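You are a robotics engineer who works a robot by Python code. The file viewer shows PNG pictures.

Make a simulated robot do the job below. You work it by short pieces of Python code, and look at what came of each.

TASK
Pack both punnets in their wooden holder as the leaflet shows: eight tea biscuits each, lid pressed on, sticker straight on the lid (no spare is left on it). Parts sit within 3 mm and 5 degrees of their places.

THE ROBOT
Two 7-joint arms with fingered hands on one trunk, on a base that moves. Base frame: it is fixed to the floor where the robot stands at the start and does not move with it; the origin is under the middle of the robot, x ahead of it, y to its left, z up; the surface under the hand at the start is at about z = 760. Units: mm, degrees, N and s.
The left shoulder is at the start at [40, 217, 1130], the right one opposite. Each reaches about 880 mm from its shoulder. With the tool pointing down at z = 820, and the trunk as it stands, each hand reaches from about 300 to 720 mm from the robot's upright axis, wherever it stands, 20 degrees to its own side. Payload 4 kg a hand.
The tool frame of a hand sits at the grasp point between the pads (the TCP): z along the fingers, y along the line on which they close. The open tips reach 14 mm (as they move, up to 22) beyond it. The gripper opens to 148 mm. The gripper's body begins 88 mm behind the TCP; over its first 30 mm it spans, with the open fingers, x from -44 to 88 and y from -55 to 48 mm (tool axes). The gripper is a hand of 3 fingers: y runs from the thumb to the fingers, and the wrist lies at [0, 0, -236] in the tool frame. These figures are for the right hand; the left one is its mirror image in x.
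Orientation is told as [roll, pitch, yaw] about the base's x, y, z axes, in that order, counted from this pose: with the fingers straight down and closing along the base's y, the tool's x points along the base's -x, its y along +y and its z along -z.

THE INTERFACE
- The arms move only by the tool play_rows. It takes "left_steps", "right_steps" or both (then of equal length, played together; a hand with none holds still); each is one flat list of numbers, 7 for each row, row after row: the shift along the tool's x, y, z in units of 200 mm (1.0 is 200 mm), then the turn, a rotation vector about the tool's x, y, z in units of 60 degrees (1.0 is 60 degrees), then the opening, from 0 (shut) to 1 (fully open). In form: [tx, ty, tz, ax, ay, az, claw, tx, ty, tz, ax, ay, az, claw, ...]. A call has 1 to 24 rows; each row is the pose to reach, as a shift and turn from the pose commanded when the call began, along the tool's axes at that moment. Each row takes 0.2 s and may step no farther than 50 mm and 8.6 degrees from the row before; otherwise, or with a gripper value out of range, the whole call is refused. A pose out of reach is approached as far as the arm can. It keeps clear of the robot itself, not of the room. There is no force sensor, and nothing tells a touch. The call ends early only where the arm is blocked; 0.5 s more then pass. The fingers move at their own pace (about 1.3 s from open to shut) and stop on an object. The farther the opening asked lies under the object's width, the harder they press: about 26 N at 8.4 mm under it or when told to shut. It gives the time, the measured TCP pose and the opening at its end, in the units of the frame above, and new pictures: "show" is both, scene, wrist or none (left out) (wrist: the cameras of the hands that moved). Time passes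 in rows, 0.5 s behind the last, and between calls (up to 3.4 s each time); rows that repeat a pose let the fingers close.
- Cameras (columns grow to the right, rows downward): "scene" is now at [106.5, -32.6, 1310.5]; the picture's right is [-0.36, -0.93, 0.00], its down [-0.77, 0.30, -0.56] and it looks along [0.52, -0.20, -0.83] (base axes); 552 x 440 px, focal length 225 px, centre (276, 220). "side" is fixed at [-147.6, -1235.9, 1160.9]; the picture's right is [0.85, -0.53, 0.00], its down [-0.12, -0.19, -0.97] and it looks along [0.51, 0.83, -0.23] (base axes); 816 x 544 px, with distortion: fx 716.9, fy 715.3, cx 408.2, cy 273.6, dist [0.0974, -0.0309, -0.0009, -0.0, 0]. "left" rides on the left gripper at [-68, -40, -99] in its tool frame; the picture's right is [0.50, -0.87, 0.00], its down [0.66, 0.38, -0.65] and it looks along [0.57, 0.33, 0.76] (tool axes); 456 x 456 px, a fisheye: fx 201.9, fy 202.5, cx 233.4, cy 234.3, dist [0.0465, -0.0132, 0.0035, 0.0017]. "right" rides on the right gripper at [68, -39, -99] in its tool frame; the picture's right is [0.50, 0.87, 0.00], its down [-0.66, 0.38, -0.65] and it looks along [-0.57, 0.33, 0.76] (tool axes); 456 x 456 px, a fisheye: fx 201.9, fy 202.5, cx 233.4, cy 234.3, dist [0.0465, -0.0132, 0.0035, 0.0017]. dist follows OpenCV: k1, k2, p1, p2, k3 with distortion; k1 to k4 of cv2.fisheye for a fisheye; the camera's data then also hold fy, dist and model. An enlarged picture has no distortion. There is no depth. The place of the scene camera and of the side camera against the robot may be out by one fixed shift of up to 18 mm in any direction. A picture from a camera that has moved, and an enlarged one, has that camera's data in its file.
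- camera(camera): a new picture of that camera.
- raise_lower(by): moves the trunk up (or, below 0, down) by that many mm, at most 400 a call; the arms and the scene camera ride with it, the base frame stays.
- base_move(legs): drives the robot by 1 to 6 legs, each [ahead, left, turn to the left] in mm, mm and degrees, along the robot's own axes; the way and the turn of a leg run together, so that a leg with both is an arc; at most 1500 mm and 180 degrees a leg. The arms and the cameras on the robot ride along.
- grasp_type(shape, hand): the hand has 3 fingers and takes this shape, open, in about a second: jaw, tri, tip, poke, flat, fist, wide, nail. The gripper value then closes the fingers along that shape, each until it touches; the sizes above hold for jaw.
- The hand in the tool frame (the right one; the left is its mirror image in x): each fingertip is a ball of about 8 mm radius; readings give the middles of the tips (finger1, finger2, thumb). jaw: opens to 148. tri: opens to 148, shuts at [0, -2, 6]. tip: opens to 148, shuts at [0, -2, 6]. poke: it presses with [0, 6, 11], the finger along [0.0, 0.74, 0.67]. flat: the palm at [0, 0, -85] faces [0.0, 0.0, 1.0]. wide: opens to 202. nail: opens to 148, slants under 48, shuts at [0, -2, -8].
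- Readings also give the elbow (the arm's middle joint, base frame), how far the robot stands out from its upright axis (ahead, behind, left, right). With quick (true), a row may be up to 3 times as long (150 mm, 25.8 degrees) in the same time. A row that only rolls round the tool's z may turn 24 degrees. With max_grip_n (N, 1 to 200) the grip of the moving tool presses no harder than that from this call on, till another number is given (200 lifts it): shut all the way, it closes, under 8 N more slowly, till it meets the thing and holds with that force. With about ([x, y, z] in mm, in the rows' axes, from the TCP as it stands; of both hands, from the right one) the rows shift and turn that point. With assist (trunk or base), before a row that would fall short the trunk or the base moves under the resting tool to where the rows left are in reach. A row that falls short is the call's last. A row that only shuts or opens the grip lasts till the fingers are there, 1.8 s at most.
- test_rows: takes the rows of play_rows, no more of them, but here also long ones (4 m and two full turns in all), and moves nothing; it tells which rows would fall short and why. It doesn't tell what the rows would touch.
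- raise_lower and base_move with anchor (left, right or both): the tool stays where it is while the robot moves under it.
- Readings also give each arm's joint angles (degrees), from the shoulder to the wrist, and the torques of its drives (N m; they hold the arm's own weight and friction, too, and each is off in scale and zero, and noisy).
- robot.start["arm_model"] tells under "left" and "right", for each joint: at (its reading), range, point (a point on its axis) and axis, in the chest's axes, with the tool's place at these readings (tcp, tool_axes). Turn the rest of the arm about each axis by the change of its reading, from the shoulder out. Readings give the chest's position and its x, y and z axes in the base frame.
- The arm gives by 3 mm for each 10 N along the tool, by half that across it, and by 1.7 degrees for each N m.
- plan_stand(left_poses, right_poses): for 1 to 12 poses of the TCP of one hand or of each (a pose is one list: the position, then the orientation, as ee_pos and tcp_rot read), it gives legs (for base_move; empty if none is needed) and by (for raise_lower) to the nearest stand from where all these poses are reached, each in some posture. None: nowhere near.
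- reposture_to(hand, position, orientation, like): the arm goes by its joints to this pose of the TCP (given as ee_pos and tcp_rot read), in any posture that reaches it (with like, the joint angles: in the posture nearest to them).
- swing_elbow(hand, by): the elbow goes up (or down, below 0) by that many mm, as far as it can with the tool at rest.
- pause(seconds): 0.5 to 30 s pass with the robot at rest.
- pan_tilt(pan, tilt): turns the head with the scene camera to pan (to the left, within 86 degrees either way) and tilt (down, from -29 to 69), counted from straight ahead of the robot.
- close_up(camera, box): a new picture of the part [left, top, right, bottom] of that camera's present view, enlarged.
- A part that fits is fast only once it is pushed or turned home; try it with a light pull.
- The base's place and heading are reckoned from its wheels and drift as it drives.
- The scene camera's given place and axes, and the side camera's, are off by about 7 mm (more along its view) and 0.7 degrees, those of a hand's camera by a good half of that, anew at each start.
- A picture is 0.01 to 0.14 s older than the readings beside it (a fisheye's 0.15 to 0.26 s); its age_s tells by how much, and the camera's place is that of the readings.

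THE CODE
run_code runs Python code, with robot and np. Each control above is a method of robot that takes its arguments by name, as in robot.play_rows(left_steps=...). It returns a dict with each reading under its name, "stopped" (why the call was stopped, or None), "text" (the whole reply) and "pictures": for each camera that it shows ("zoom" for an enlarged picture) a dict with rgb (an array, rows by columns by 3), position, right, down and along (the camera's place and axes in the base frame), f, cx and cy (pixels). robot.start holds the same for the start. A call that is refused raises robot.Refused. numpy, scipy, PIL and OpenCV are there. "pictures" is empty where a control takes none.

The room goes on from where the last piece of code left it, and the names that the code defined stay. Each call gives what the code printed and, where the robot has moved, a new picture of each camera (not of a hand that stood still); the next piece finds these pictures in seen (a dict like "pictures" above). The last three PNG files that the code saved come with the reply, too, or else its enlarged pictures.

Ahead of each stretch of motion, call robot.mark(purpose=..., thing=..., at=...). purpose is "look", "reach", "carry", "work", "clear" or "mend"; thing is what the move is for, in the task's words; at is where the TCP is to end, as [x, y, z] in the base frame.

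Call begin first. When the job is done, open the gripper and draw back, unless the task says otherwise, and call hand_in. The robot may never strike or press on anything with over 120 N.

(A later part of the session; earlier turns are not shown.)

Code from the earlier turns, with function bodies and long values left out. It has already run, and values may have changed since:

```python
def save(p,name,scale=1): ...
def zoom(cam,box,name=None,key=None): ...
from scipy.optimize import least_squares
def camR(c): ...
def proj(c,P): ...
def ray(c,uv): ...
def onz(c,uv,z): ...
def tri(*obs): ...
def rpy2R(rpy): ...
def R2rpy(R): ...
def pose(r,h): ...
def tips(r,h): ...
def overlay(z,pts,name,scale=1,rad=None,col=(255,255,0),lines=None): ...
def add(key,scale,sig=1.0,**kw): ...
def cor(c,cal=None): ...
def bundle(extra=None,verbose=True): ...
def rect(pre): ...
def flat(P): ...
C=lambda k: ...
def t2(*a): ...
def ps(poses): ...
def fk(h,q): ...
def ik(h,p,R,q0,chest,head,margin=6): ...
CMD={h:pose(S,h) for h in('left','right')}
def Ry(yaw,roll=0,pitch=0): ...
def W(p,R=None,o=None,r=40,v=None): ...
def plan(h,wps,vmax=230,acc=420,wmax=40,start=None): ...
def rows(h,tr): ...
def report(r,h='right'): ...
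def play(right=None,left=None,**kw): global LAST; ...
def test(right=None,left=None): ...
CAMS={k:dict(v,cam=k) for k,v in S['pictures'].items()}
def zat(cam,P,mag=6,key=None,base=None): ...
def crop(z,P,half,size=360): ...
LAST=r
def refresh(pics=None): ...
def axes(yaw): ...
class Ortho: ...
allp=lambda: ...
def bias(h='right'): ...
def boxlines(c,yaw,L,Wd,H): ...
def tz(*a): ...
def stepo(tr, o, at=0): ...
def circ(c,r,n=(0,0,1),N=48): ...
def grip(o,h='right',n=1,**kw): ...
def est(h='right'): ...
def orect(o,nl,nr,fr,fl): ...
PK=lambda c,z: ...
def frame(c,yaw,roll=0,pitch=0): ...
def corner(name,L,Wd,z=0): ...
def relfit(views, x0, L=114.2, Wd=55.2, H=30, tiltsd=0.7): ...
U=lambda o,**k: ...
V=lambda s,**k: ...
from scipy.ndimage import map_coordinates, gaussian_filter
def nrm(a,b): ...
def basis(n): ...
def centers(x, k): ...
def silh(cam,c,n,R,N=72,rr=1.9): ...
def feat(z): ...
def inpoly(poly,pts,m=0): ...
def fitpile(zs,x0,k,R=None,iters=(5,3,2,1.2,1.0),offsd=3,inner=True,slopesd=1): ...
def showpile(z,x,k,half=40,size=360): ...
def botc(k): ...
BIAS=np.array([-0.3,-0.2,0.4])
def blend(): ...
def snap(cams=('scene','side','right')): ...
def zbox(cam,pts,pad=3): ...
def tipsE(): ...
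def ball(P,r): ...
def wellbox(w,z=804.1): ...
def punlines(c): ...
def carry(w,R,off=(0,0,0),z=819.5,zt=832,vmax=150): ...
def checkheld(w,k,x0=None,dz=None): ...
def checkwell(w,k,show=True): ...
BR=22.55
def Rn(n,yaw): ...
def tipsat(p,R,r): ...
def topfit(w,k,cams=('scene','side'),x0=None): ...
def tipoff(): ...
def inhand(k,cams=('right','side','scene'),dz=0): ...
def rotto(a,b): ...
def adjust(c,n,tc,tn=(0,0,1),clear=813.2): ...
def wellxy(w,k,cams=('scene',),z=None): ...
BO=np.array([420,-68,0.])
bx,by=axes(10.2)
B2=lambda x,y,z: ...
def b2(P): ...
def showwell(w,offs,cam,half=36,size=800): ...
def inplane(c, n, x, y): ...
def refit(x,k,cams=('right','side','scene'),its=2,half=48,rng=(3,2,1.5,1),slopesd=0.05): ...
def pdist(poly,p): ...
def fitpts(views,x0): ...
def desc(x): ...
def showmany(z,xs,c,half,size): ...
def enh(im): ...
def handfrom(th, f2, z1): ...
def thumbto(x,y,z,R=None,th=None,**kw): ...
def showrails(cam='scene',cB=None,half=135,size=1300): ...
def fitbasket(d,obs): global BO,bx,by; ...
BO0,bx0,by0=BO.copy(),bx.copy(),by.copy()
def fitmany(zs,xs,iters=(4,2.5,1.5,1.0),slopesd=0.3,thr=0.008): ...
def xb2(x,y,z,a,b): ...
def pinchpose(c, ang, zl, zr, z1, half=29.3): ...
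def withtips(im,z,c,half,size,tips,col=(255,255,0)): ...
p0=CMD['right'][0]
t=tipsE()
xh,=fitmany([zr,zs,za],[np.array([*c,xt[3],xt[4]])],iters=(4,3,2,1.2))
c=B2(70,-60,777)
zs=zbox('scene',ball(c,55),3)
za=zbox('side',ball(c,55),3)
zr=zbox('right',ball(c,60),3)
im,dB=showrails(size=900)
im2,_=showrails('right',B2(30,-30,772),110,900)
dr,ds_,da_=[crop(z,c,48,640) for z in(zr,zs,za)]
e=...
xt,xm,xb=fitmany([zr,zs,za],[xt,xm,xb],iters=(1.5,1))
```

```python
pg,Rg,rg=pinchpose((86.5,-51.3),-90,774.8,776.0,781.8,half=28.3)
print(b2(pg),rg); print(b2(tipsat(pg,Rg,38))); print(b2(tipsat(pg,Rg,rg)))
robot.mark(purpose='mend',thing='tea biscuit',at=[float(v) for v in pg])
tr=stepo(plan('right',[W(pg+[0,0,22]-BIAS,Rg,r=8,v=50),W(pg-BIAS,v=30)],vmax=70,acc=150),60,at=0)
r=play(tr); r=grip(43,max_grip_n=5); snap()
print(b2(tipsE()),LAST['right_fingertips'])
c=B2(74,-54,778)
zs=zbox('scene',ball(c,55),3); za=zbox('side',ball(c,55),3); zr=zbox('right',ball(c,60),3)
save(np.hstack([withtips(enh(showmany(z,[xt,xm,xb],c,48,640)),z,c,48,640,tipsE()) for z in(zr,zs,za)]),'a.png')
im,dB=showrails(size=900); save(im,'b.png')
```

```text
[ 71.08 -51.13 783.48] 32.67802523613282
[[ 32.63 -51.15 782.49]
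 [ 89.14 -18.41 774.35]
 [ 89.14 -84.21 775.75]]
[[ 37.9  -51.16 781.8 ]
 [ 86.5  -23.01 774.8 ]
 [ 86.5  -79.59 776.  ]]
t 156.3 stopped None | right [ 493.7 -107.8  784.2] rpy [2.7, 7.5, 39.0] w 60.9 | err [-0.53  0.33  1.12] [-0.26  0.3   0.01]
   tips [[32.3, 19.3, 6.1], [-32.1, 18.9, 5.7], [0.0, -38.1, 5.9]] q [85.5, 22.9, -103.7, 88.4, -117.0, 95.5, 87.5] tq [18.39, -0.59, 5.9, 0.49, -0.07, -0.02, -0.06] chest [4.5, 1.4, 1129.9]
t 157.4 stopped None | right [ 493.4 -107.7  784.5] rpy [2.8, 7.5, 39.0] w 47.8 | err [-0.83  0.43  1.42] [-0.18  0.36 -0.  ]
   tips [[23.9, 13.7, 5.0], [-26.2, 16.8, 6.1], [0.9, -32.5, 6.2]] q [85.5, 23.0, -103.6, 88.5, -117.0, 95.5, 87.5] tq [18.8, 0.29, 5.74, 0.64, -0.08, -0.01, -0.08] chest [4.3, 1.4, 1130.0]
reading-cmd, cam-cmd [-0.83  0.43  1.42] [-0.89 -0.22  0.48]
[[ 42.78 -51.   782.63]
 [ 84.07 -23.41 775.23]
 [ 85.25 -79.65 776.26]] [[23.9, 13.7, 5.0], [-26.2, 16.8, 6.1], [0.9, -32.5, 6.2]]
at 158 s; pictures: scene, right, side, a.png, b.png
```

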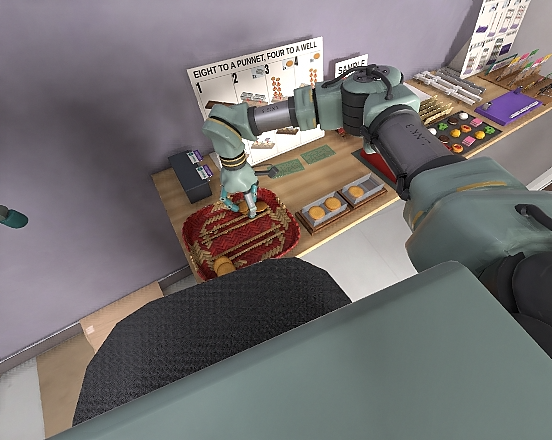

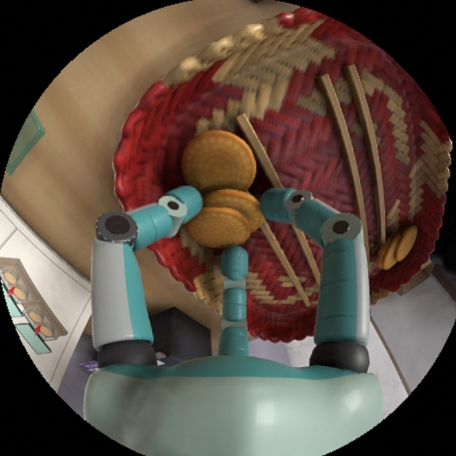

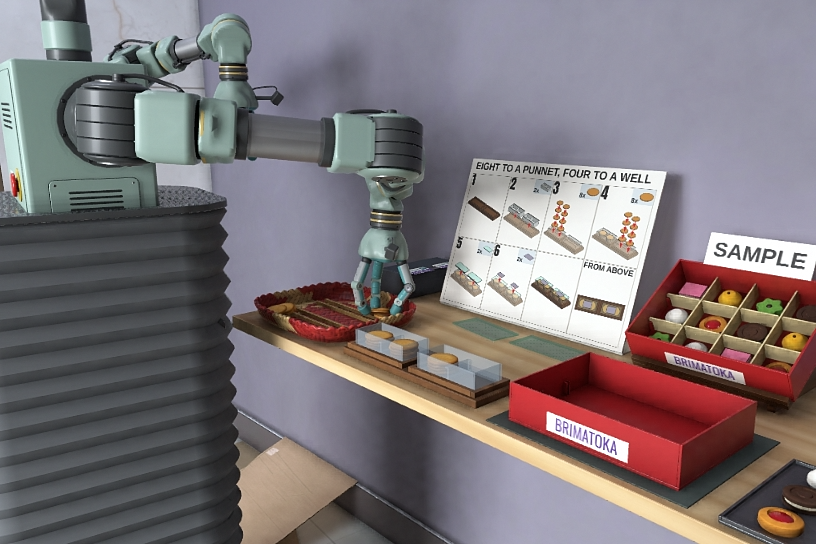

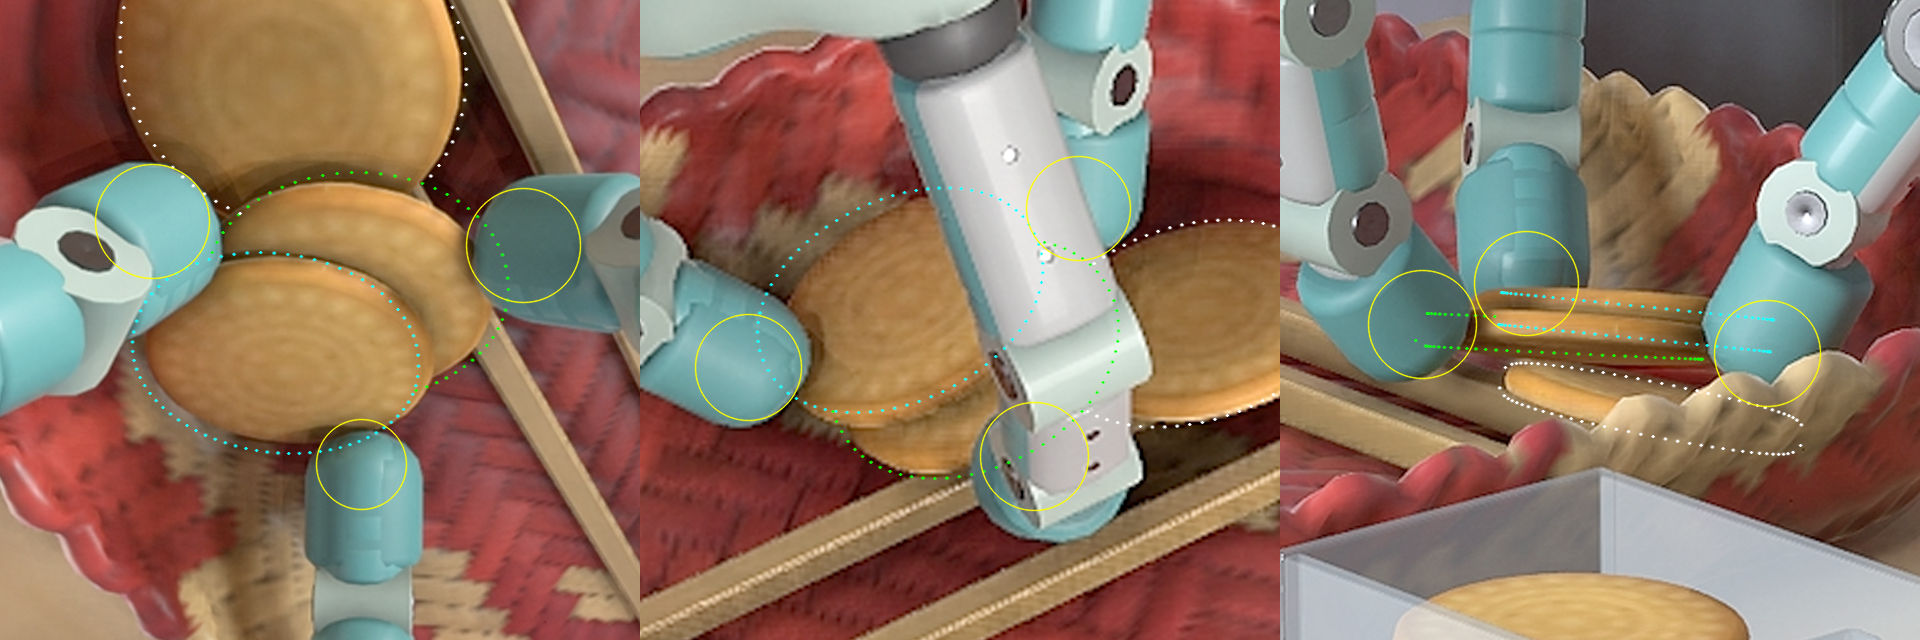

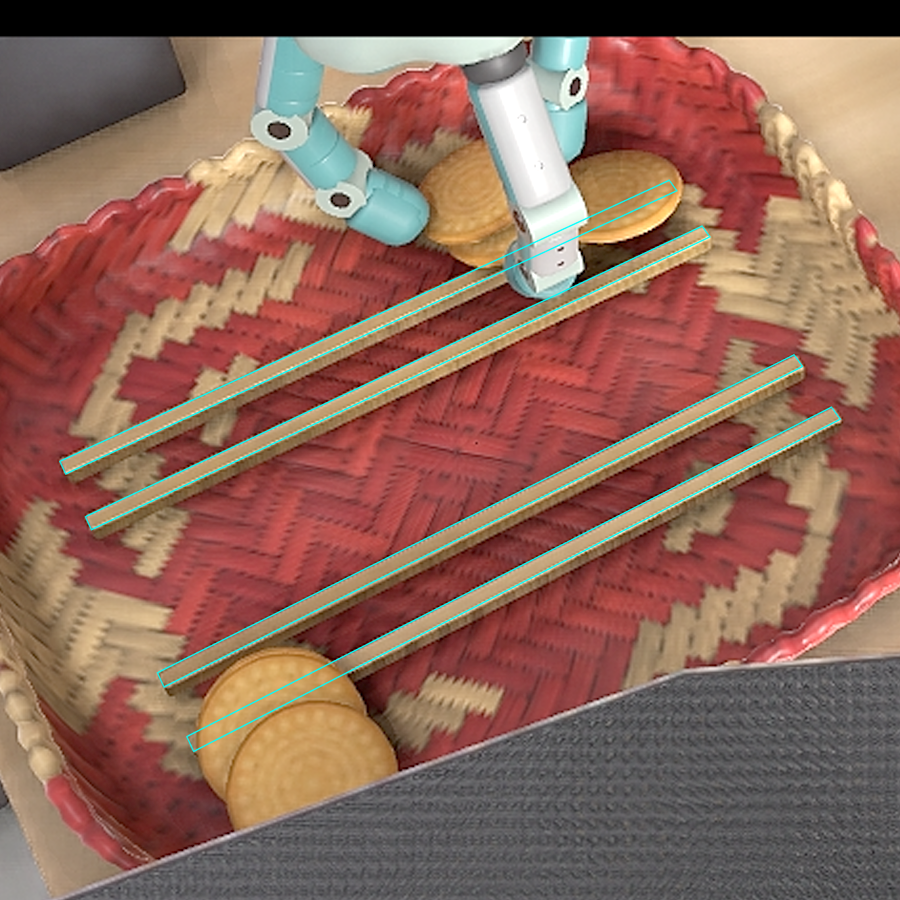

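```python
wps=[]
for (x,y,zl,zr_,z1) in [(84,-38,774.8,775.4,781.8),(74,-22,774.8,774.9,782.0),(67,-13,776.3,776.3,782.5),(61.5,-7,778.6,778.6,782.0)]:
    p,R,_=pinchpose((x,y),-90,zl,zr_,z1,half=28.3); wps.append(W(p-BIAS,R,r=5,v=32))
robot.mark(purpose='work',thing='tea biscuits',at=[float(v) for v in wps[-1]['p']])
r=play(plan('right',wps,vmax=60,acc=150)); snap()
print(b2(tipsE()),LAST['right_fingertips'])
c=B2(52,-10,778)
zs=zbox('scene',ball(c,60),3); za=zbox('side',ball(c,60),3); zr=zbox('right',ball(c,65),3)
save(np.hstack([withtips(enh(crop(z,c,52,640)['rgb']),z,c,52,640,tipsE()) for z in(zr,zs,za)]),'a.png')
im,dB=showrails(size=900); save(im,'b.png')
```

```text
t 160.3 stopped None | right [463.1 -68.7 786. ] rpy [1.7, 3.6, 38.9] w 46.8 | err [ 0.86 -0.23  0.68] [-0.32 -0.06 -0.04]
   tips [[24.1, 12.9, 4.9], [-25.6, 15.1, 5.4], [-0.4, -31.2, 5.3]] q [84.4, 21.7, -101.9, 98.1, -122.0, 93.9, 100.1] tq [17.61, -0.53, 5.68, 1.3, 0.13, 0.09, -0.07] chest [4.4, 1.5, 1129.9]
reading-cmd, cam-cmd [ 0.86 -0.23  0.68] [-0.26 -2.31  1.43]
[[ 18.31  -8.62 783.14]
 [ 60.14  18.07 779.65]
 [ 61.42 -34.62 779.89]] [[24.1, 12.9, 4.9], [-25.6, 15.1, 5.4], [-0.4, -31.2, 5.3]]
at 160 s; pictures: scene, right, side, a.png, b.png
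```

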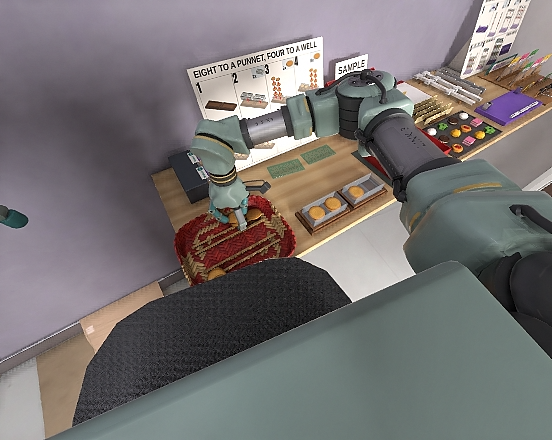

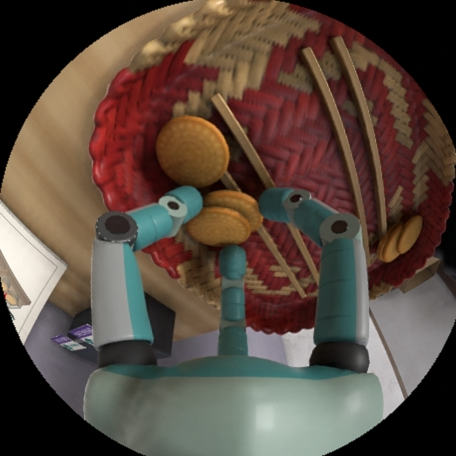

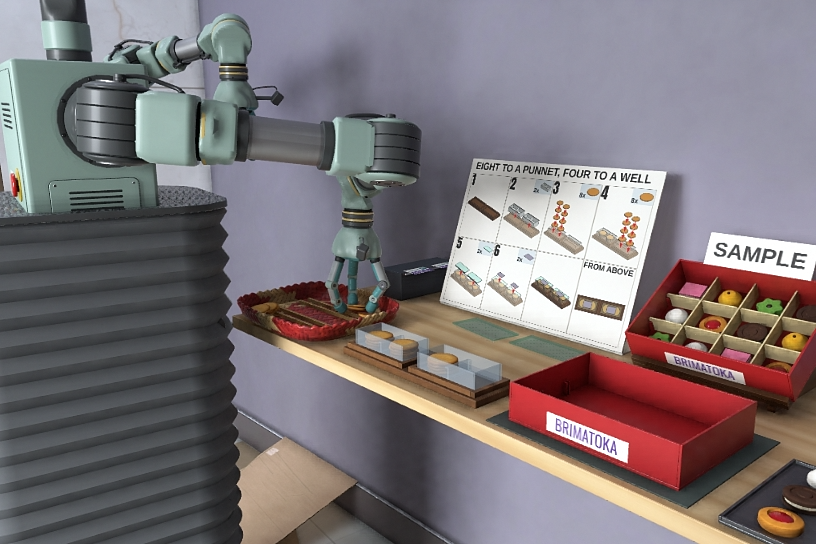

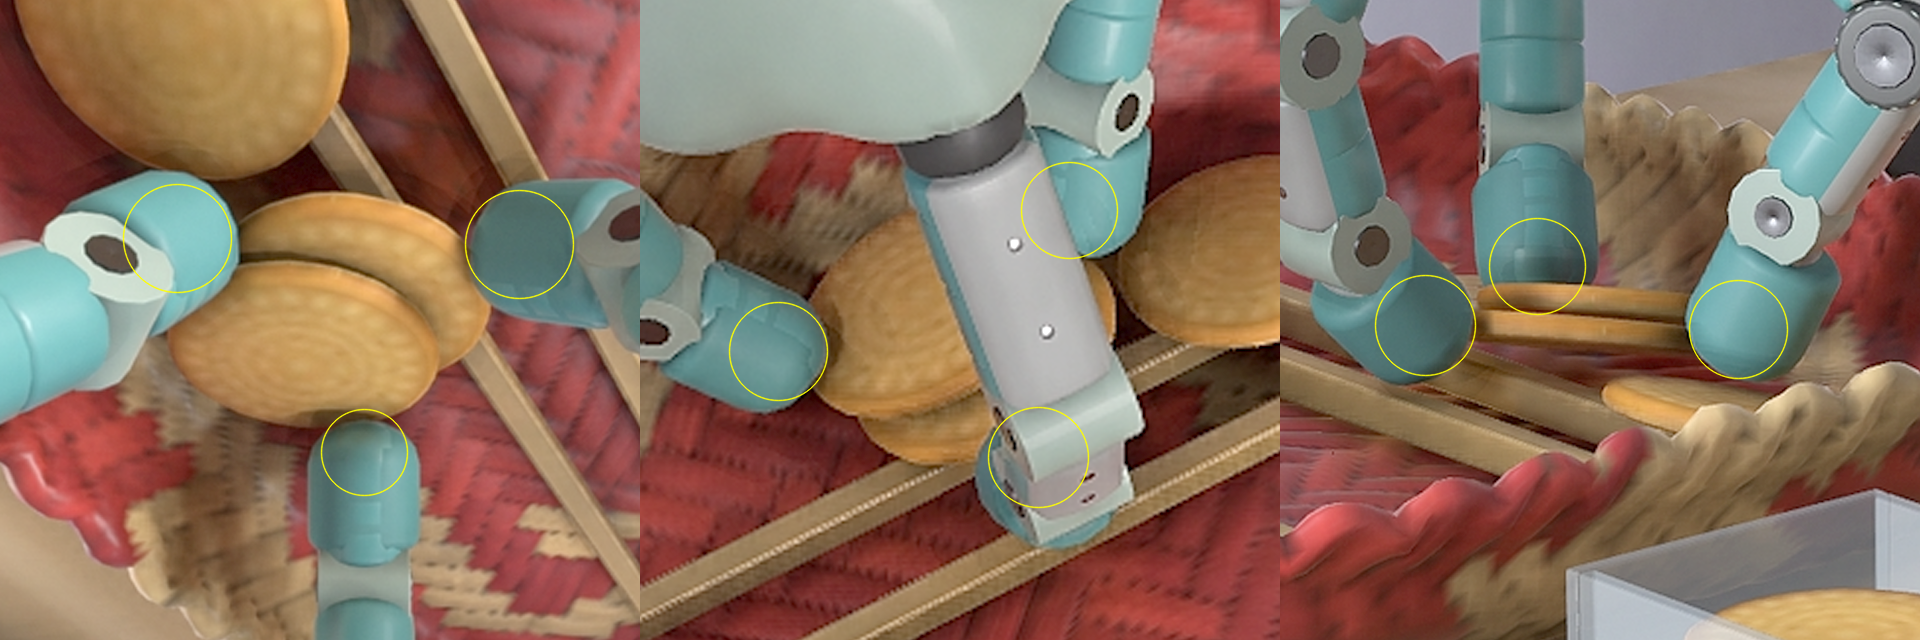

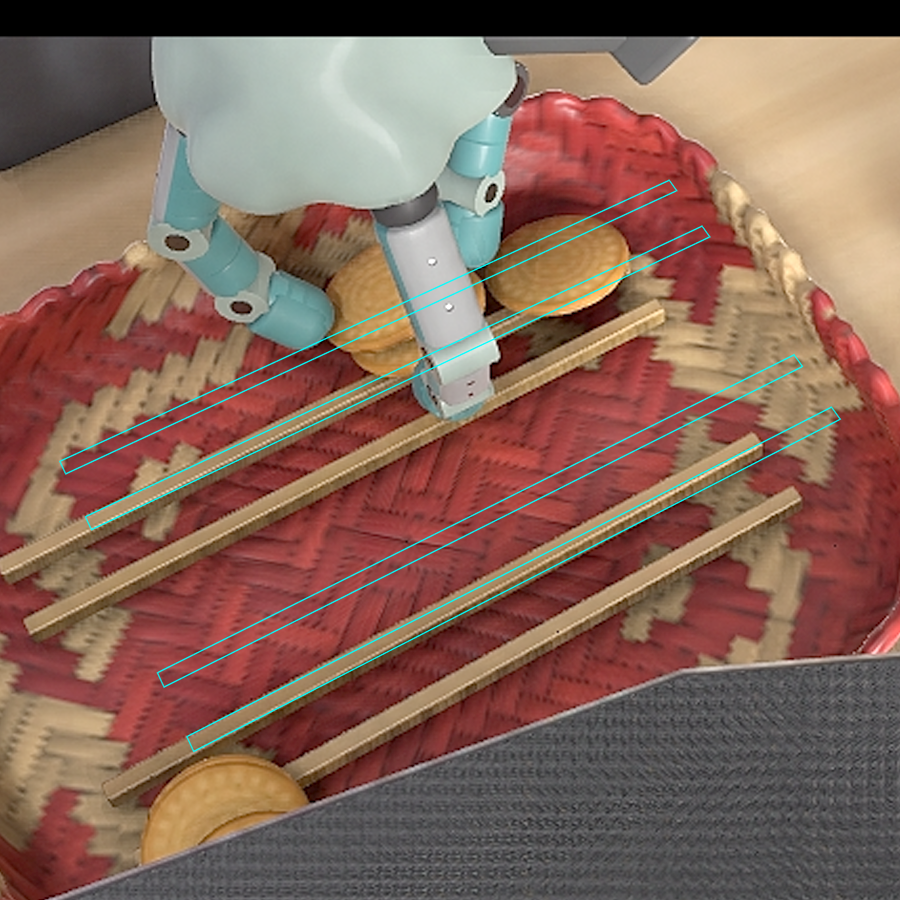

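```python
BO1,bx1,by1=BO.copy(),bx.copy(),by.copy()
fitbasket(dB,[((53.2,102),(3,567)),((31.5,102),(30,626)),((31.5,-106.5),(659,305)),((-25.9,102),(108,792)),((-25.9,-106.5),(757,439)),((-47.9,-106.5),(796,493))])
print('basket shift from start',BO-BO0,np.linalg.norm(BO-BO0))
print(b2(tipsE()))
dr,ds_,da_=[crop(z,c,52,640) for z in(zr,zs,za)]
t=tipsE(); m=(t[1]+t[2])/2
xt,e=fitpts([(dr,[(240,265),(300,261),(370,280),(420,320),(439,362),(420,400),(330,428),(250,417),(190,380),(170,340)]),(ds_,[(168,320),(180,275),(220,235),(265,213),(185,395),(230,415),(290,413),(330,400)]),(da_,[(198,295),(208,283),(300,283),(400,292)])],np.array([*(m-4*bx),.26,.18])); print(desc(xt),e)
xm,e=fitpts([(dr,[(242,222),(280,198),(340,192),(410,208),(460,240),(489,310),(475,345),(442,370)]),(ds_,[(220,425),(250,452),(300,465),(335,463),(470,290),(475,330)]),(da_,[(200,337),(300,345),(400,352)])],np.array([*(m-13*bx-[0,0,3]),.26,.18])); print(desc(xm),e)
im,dB=showrails(size=900); save(im,'b.png')
save(np.hstack([withtips(enh(showmany(z,[xt,xm],c,52,640)),z,c,52,640,tipsE()) for z in(zr,zs,za)]),'a.png')
z=zbox('side',ball(B2(-40,40,775),170),3); save(enh(crop(z,B2(-40,40,775),150,1200)['rgb']),'c.png')
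```

```text
[[ 30.4 128.3 772. ]
 [  8.5 127.9 772. ]
 [ 14.1 -79.5 772. ]
 [-49.5 126.3 772. ]
 [-43.6 -81.2 772. ]
 [-65.4 -81.7 772. ]]
origin [391.71 -46.78] yaw 10.409763368087638 res [[0.4, -0.6], [0.1, -0.4], [0.1, 0.6], [-0.4, -0.6], [-0.2, 0.4], [0.0, 0.5]]
basket shift from start [-28.29  21.22   0.  ] 35.36687425588088
[[ 37.77 -35.13 783.14]
 [ 80.3   -9.54 779.65]
 [ 80.18 -62.26 779.89]]
[ 77.6 -33.  777.7] normal(basket) 0.315 0.223 tilt 21.1 0.7449804572504451
[ 65.7 -37.5 777.8] normal(basket) 0.261 0.193 tilt 18.0 0.5770787132147905
at 160 s; pictures: b.png, a.png, c.png
```

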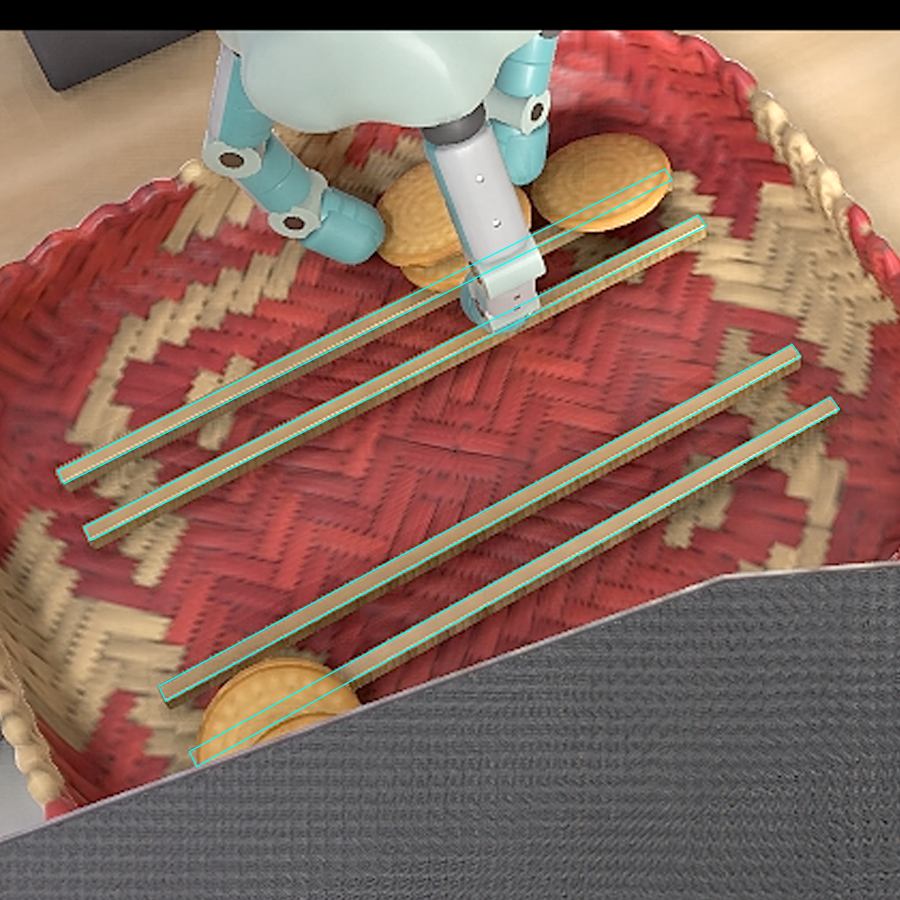

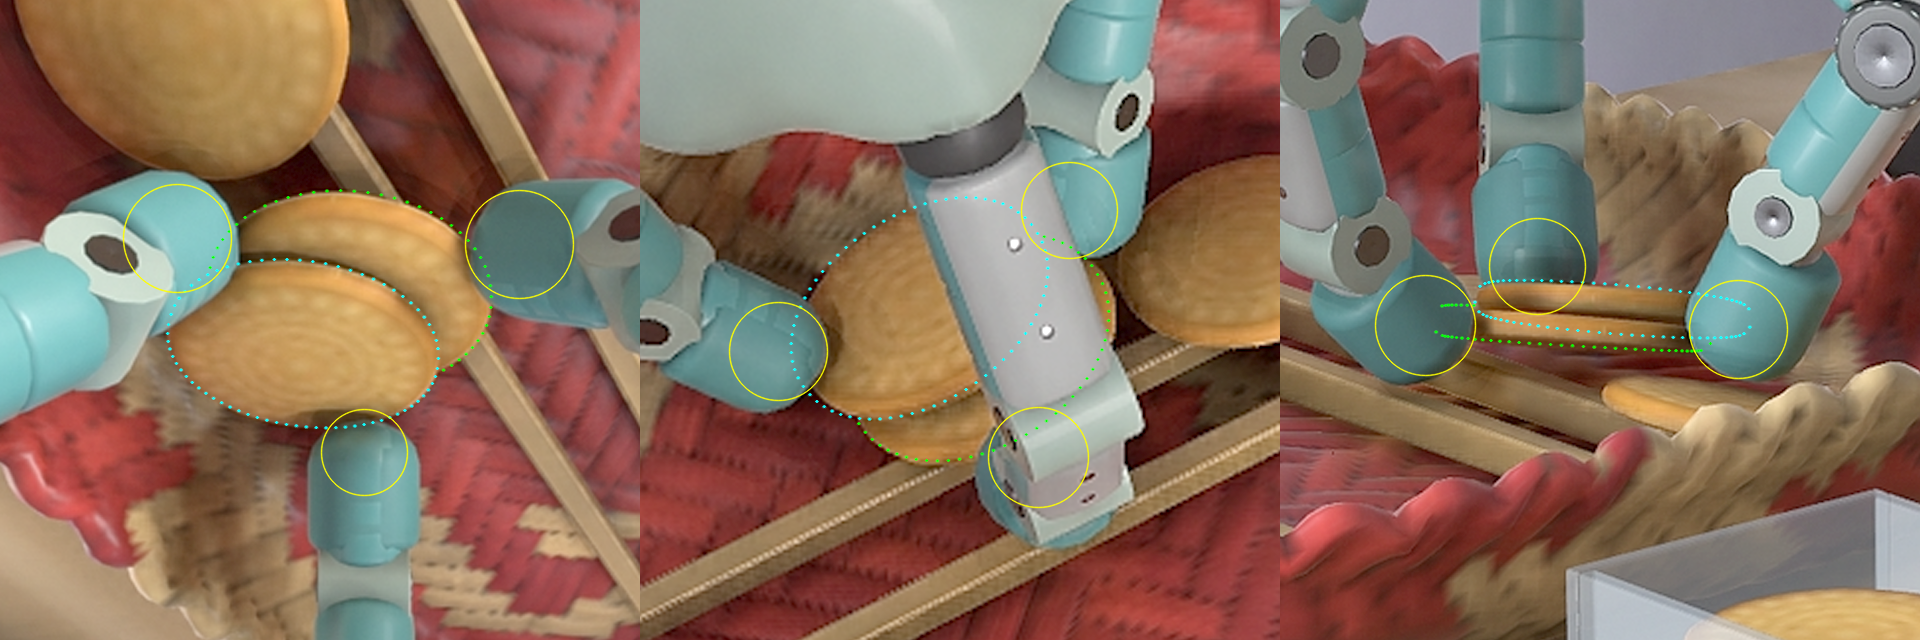

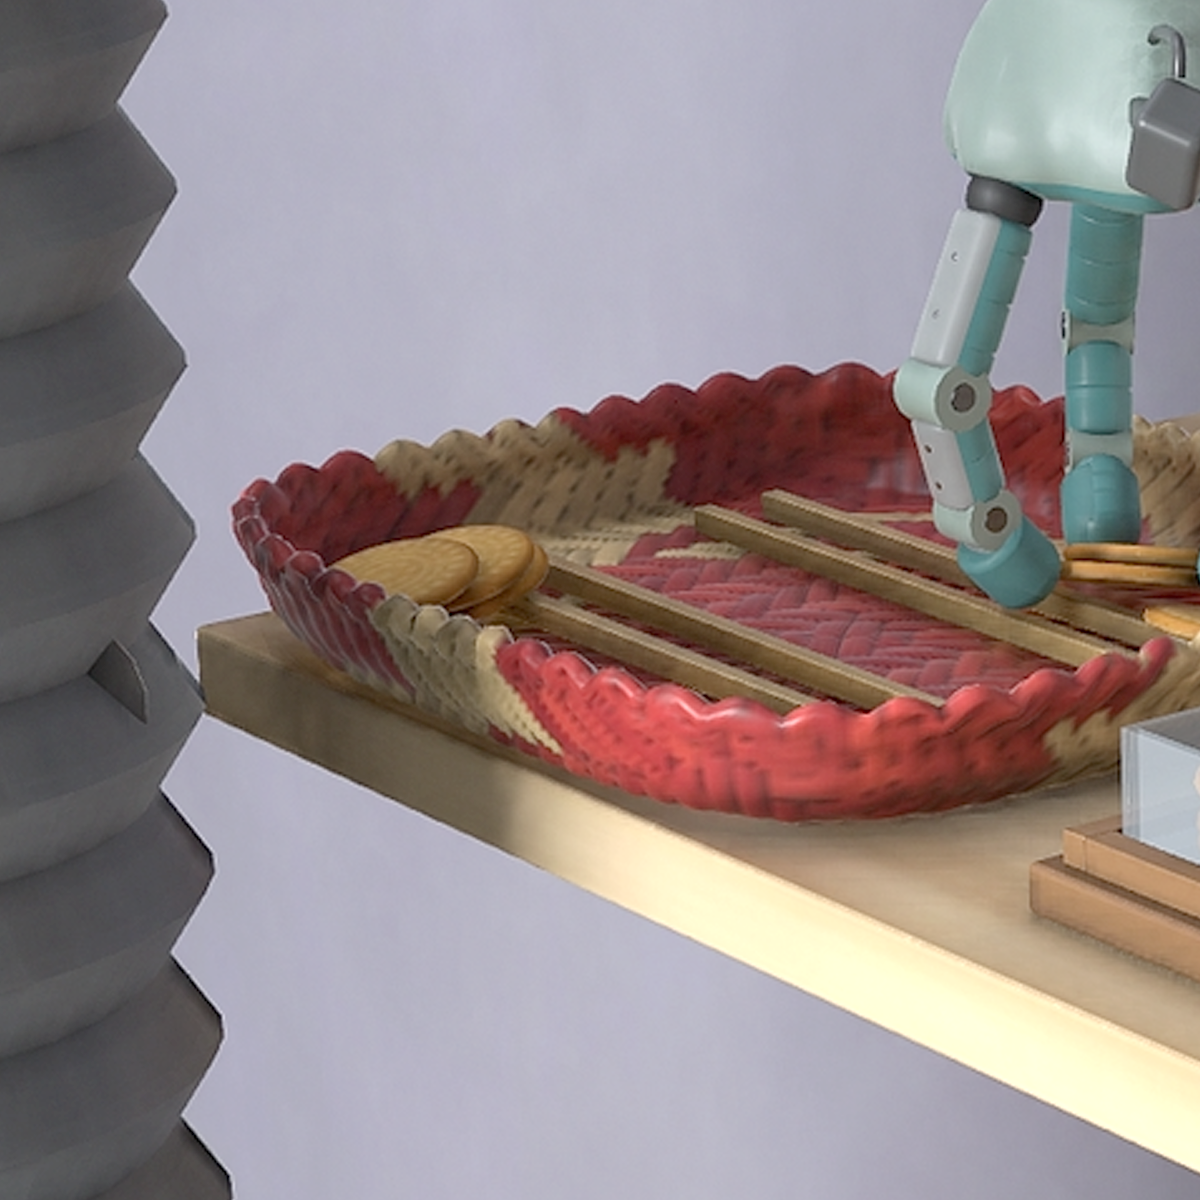

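```python
robot.mark(purpose='mend',thing='tea biscuits',at=[float(v) for v in CMD['right'][0]])
r=grip(56); snap()
print(b2(tipsE()),LAST['right_fingertips'])
c=B2(68,-36,777)
zs=zbox('scene',ball(c,60),3); za=zbox('side',ball(c,60),3); zr=zbox('right',ball(c,65),3)
dr,ds_,da_=[crop(z,c,46,660) for z in(zr,zs,za)]
save(np.hstack([withtips(enh(crop(z,c,46,660)['rgb']),z,c,46,660,tipsE()) for z in(zr,zs,za)]),'a.png')
```

```text
t 161.5 stopped None | right [462.6 -68.8 785.3] rpy [1.7, 3.6, 38.9] w 56.2 | err [ 0.36 -0.33 -0.02] [-0.32 -0.06 -0.04]
   tips [[30.4, 16.8, 5.1], [-29.9, 17.1, 4.8], [0.4, -35.6, 6.2]] q [84.3, 21.6, -102.0, 98.1, -122.0, 93.9, 100.2] tq [18.09, -0.51, 6.04, 0.99, -0.02, 0.07, -0.1] chest [4.4, 1.5, 1129.9]
reading-cmd, cam-cmd [ 0.36 -0.33 -0.02] [-0.81 -1.84  0.9 ]
[[ 30.06 -34.52 783.06]
 [ 82.83  -5.55 779.62]
 [ 81.19 -66.32 778.5 ]] [[30.4, 16.8, 5.1], [-29.9, 17.1, 4.8], [0.4, -35.6, 6.2]]
at 162 s; pictures: scene, right, side, a.png
```

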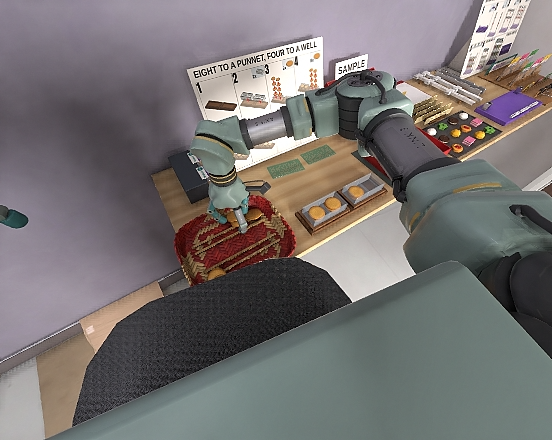

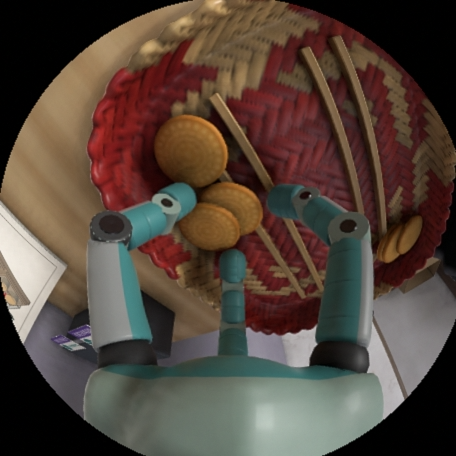

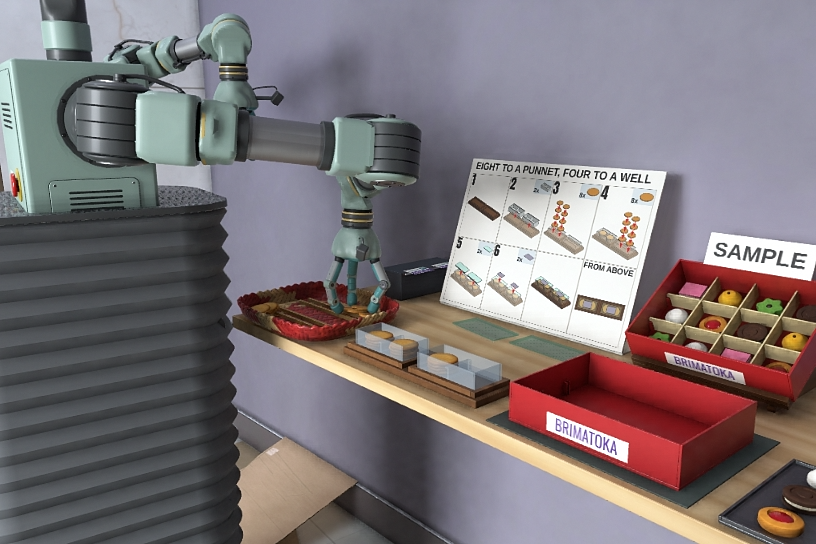

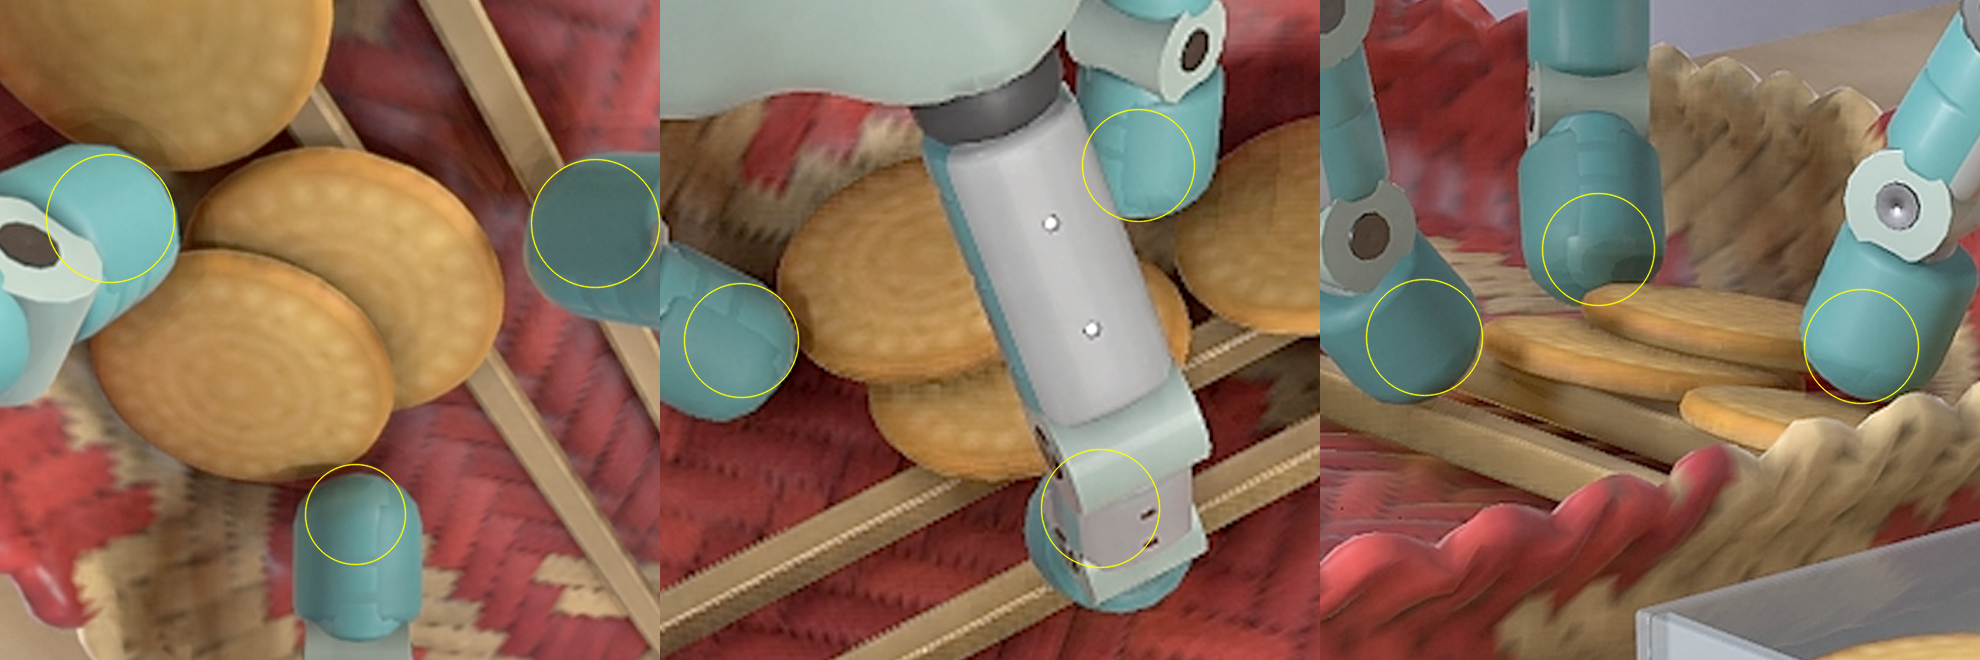

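```python
xt,e=fitpts([(dr,[(180,254),(230,250),(300,268),(360,312),(392,375),(385,430),(345,470),(280,482),(200,467),(130,420),(93,350)]),(ds_,[(117,280),(135,225),(190,180),(255,158),(128,325),(165,368),(230,385),(300,376),(340,360)]),(da_,[(262,303),(275,287),(310,283),(400,290),(485,303),(272,322),(340,345),(420,363),(480,368)])],xb2(84,-35,774.5,.2,0.03)); print(desc(xt),e)
xm,e=fitpts([(dr,[(188,235),(215,185),(260,155),(320,146),(400,165),(470,220),(503,300),(485,360),(440,398),(400,410)]),(ds_,[(210,395),(225,440),(270,470),(330,481),(375,476),(490,265),(520,295),(529,335)]),(da_,[(163,335),(175,320),(220,315),(170,348),(230,373),(300,392),(355,398)])],xb2(66,-38,773,.2,0)); print(desc(xm),e)
xt,xm=fitmany([zr,zs,za],[xt,xm],iters=(1.5,1))
print('scene+side only'); xt2,xm2=fitmany([zs,za],[xt,xm],iters=(1.5,1))
save(np.hstack([enh(showmany(z,[xt,xm],c,46,660)) for z in(zr,zs,za)]),'a.png')
cw=B2(90,-35,780); z=zbox('right',ball(cw,110),3); save(enh(crop(z,cw,85,1000)['rgb']),'b.png')
```

```text
[ 84.3 -34.7 774.1] normal(basket) 0.252 0.016 tilt 14.2 0.40783271642650576
[ 64.3 -38.6 773.8] normal(basket) 0.284 0.017 tilt 15.9 0.5500418119069634
[ 84.8 -33.7 773.4] normal(basket) 0.266 -0.006 tilt 14.9 (0.17, 125)
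[ 64.3 -38.4 773.6] normal(basket) 0.248 0.005 tilt 13.9 (0.2, 97)
scene+side only
[ 85.  -34.6 773.4] normal(basket) 0.262 -0.005 tilt 14.7 (0.14, 67)
[ 64.1 -38.8 773.5] normal(basket) 0.253 0.005 tilt 14.2 (0.13, 51)
at 162 s; pictures: a.png, b.png
```

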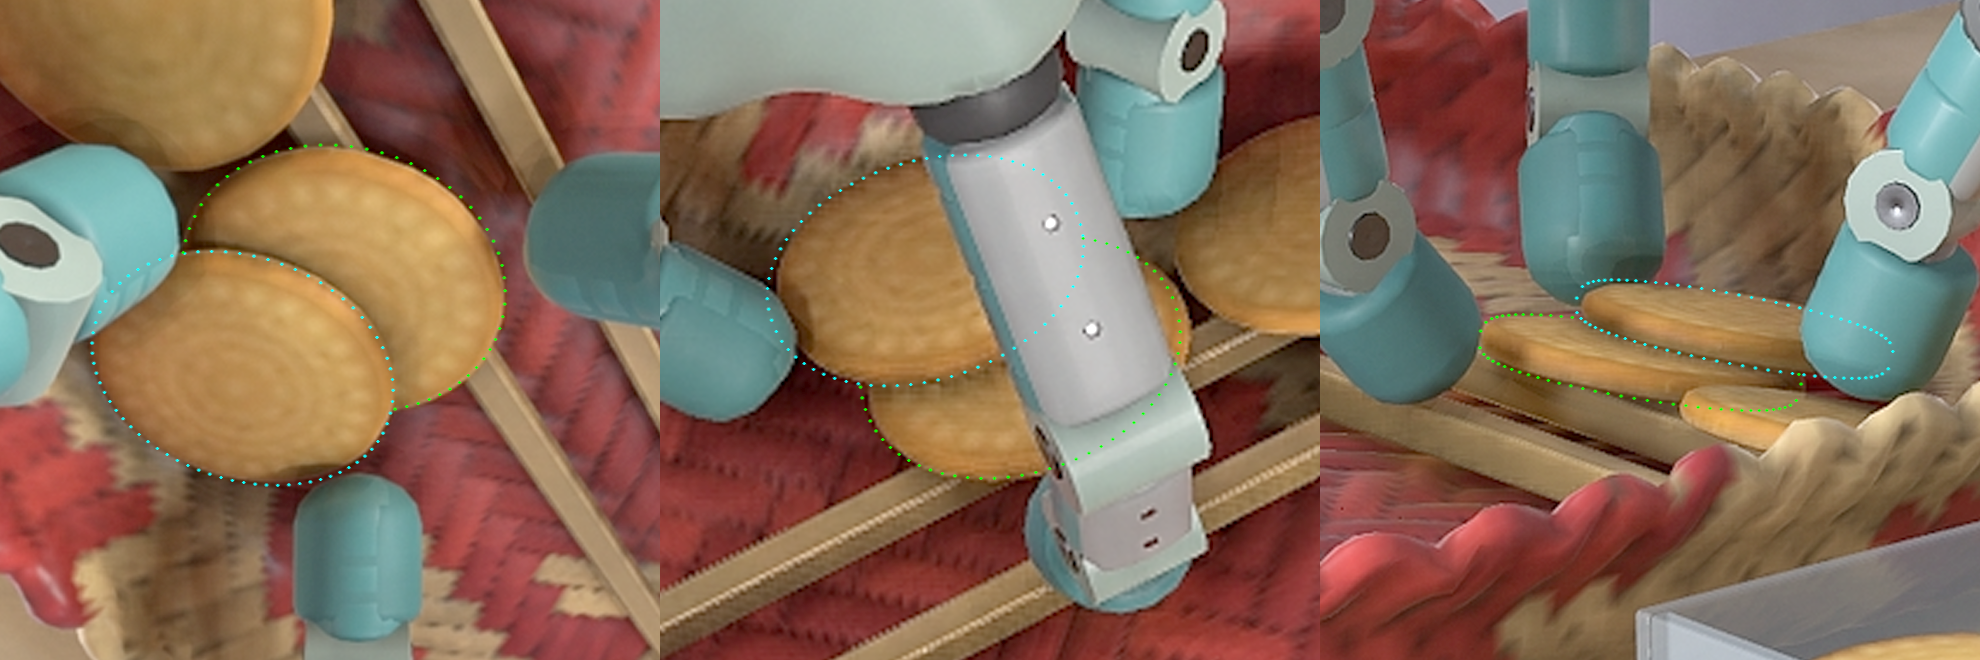

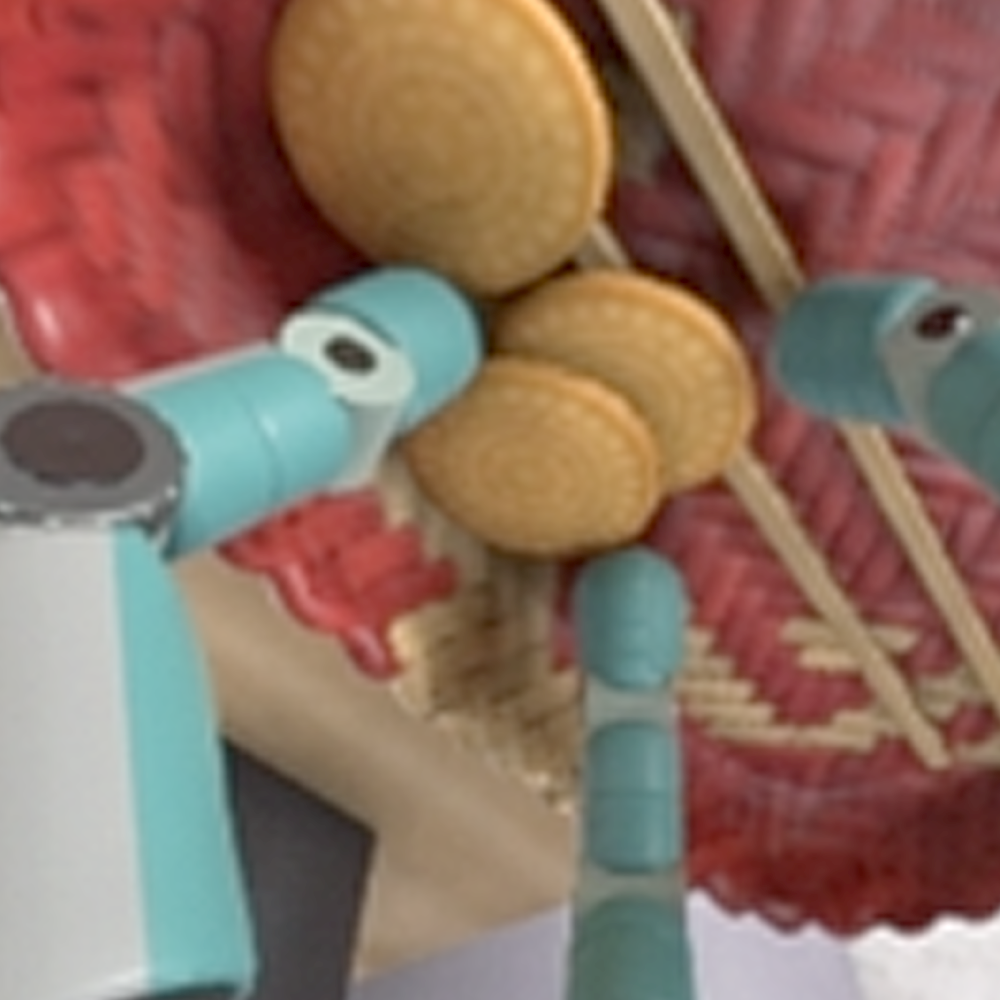

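```python
def fitxy(z,x,xs_above=(),iters=(2.5,1.5,1)):
    x=np.array(x,float); cam=cor(z); F=feat(z); rgb=z['rgb'].astype(float); n=nrm(x[3],x[4])
    for rng in iters:
        s=silh(cam,x[:3],n,BR); ppm=cam['f']/((x[:3]-cam['position'])@cam['along']); ok=np.ones(len(s),bool)
        for y in xs_above: ok&=~inpoly(silh(cam,y[:3],nrm(y[3],y[4]),BR),s,-0.1)
        tg=np.roll(s,-1,0)-np.roll(s,1,0); nn=np.stack([tg[:,1],-tg[:,0]],1); nn/=np.linalg.norm(nn,axis=1)[:,None]; nn*=np.sign(((s-s.mean(0))*nn).sum(1))[:,None]
        J=np.stack([silh(cam,x[:3]+e,n,BR)-s for e in np.eye(3)[:2]],2); d=np.arange(-rng*ppm,rng*ppm,0.25); A=[];b=[]
        for q in np.where(ok)[0]:
            P=s[q]+np.outer(d,nn[q])-.5
            if P.min()<4 or P[:,0].max()>F.shape[1]-5 or P[:,1].max()>F.shape[0]-5: continue
            gr=-np.gradient(map_coordinates(F,[P[:,1],P[:,0]],order=1)); j=gr.argmax()
            if 0<j<len(d)-1 and gr[j]>0.008:
                po=(P[j]+nn[q]*3).round().astype(int); co=rgb[po[1],po[0]]
                if co[0]>co[2]*.95: A.append(nn[q]@J[q]/ppm); b.append(d[j]/ppm)
        A=np.array(A); b=np.array(b); r=least_squares(lambda v:A@v-b,[0,0],loss='cauchy',f_scale=.3); x[:2]+=r.x
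    return x,np.median(np.abs(r.fun)),len(b)
for nm,z in(('hand',zr),('scene',zs)):
    x,e,n=fitxy(z,xt2); print(nm,desc(x),e,n)
print('blended tcp',b2(CAMS['right']['tcp']),'cmd',b2(CMD['right'][0]+BIAS))
print(b2(tipsat(CMD['right'][0]+BIAS,CMD['right'][1],36)))
```

```text
hand [ 84.8 -33.5 773.4] normal(basket) 0.262 -0.005 tilt 14.7 0.11235318532380556 56
scene [ 84.8 -35.  773.4] normal(basket) 0.262 -0.005 tilt 14.7 0.24657196012743335 34
blended tcp [ 65.06 -34.81 785.74] cmd [ 65.12 -34.23 785.72]
[[ 28.8  -33.27 782.23]
 [ 83.47  -3.52 778.48]
 [ 81.83 -65.85 778.48]]
at 162 s; pictures: none, as the robot has not moved
```

```python
pg,Rg,rg=pinchpose((85.3,-34.2),-90,774.5,774.5,790.8,half=28.3)
print(b2(pg),rg); print(b2(tipsat(pg,Rg,36))); 
robot.mark(purpose='reach',thing='tea biscuit',at=[float(v) for v in pg])
r=play(plan('right',[W(pg+[0,0,2.5]-BIAS,Rg,r=1,v=30),W(pg-BIAS,v=15)],vmax=60,acc=150,wmax=25)); print(b2(pose(LAST,'right')[0]+np.array(LAST['right_fingertips'])@pose(LAST,'right')[1].T))
r=grip(41,max_grip_n=5); snap()
print(b2(tipsE()),LAST['right_fingertips'])
c=B2(76,-36,777)
zs=zbox('scene',ball(c,60),3); za=zbox('side',ball(c,60),3); zr=zbox('right',ball(c,65),3)
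save(np.hstack([withtips(enh(showmany(z,[xt2,xm2],c,46,660)),z,c,46,660,tipsE()) for z in(zr,zs,za)]),'a.png')
im,dB=showrails(size=800); save(im,'b.png')
```

```text
[ 71.89 -34.2  785.59] 32.67802523613282
[[ 35.94 -34.2  791.9 ]
 [ 86.87  -3.02 773.95]
 [ 86.87 -65.38 773.95]]
t 163.1 stopped None | right [469.3 -67.1 785.8] rpy [10.0, 16.7, 41.6] w 55.6 | err [0.41 0.13 0.61] [ 0.03 -0.03 -0.28]
   tips [[32.3, 17.9, 5.8], [-31.4, 17.8, 6.2], [0.4, -35.6, 6.2]] q [84.8, 14.8, -104.3, 78.1, -108.6, 103.0, 78.9] tq [18.57, -0.88, 5.39, 0.24, 0.19, 0.28, -0.11] chest [4.5, 1.6, 1129.9]
[[ 35.89 -34.48 792.59]
 [ 87.99  -2.96 773.89]
 [ 86.89 -65.11 774.15]]
t 164.1 stopped None | right [467.5 -67.2 785.8] rpy [9.9, 16.7, 41.6] w 48.3 | err [-1.39  0.03  0.61] [-0.05 -0.09 -0.26]
   tips [[19.7, 11.8, 3.1], [-25.9, 17.6, 4.8], [-1.1, -31.3, 5.8]] q [84.7, 14.8, -104.3, 78.1, -108.6, 103.0, 79.0] tq [19.2, -1.0, 5.73, 0.39, 0.17, 0.23, -0.11] chest [4.5, 1.6, 1129.9]
reading-cmd, cam-cmd [-1.39  0.03  0.61] [-1.01 -0.47 -0.14]
[[ 48.61 -33.64 790.16]
 [ 82.69  -5.97 776.42]
 [ 84.93 -60.73 774.53]] [[19.7, 11.8, 3.1], [-25.9, 17.6, 4.8], [-1.1, -31.3, 5.8]]
at 164 s; pictures: scene, right, side, a.png, b.png
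```

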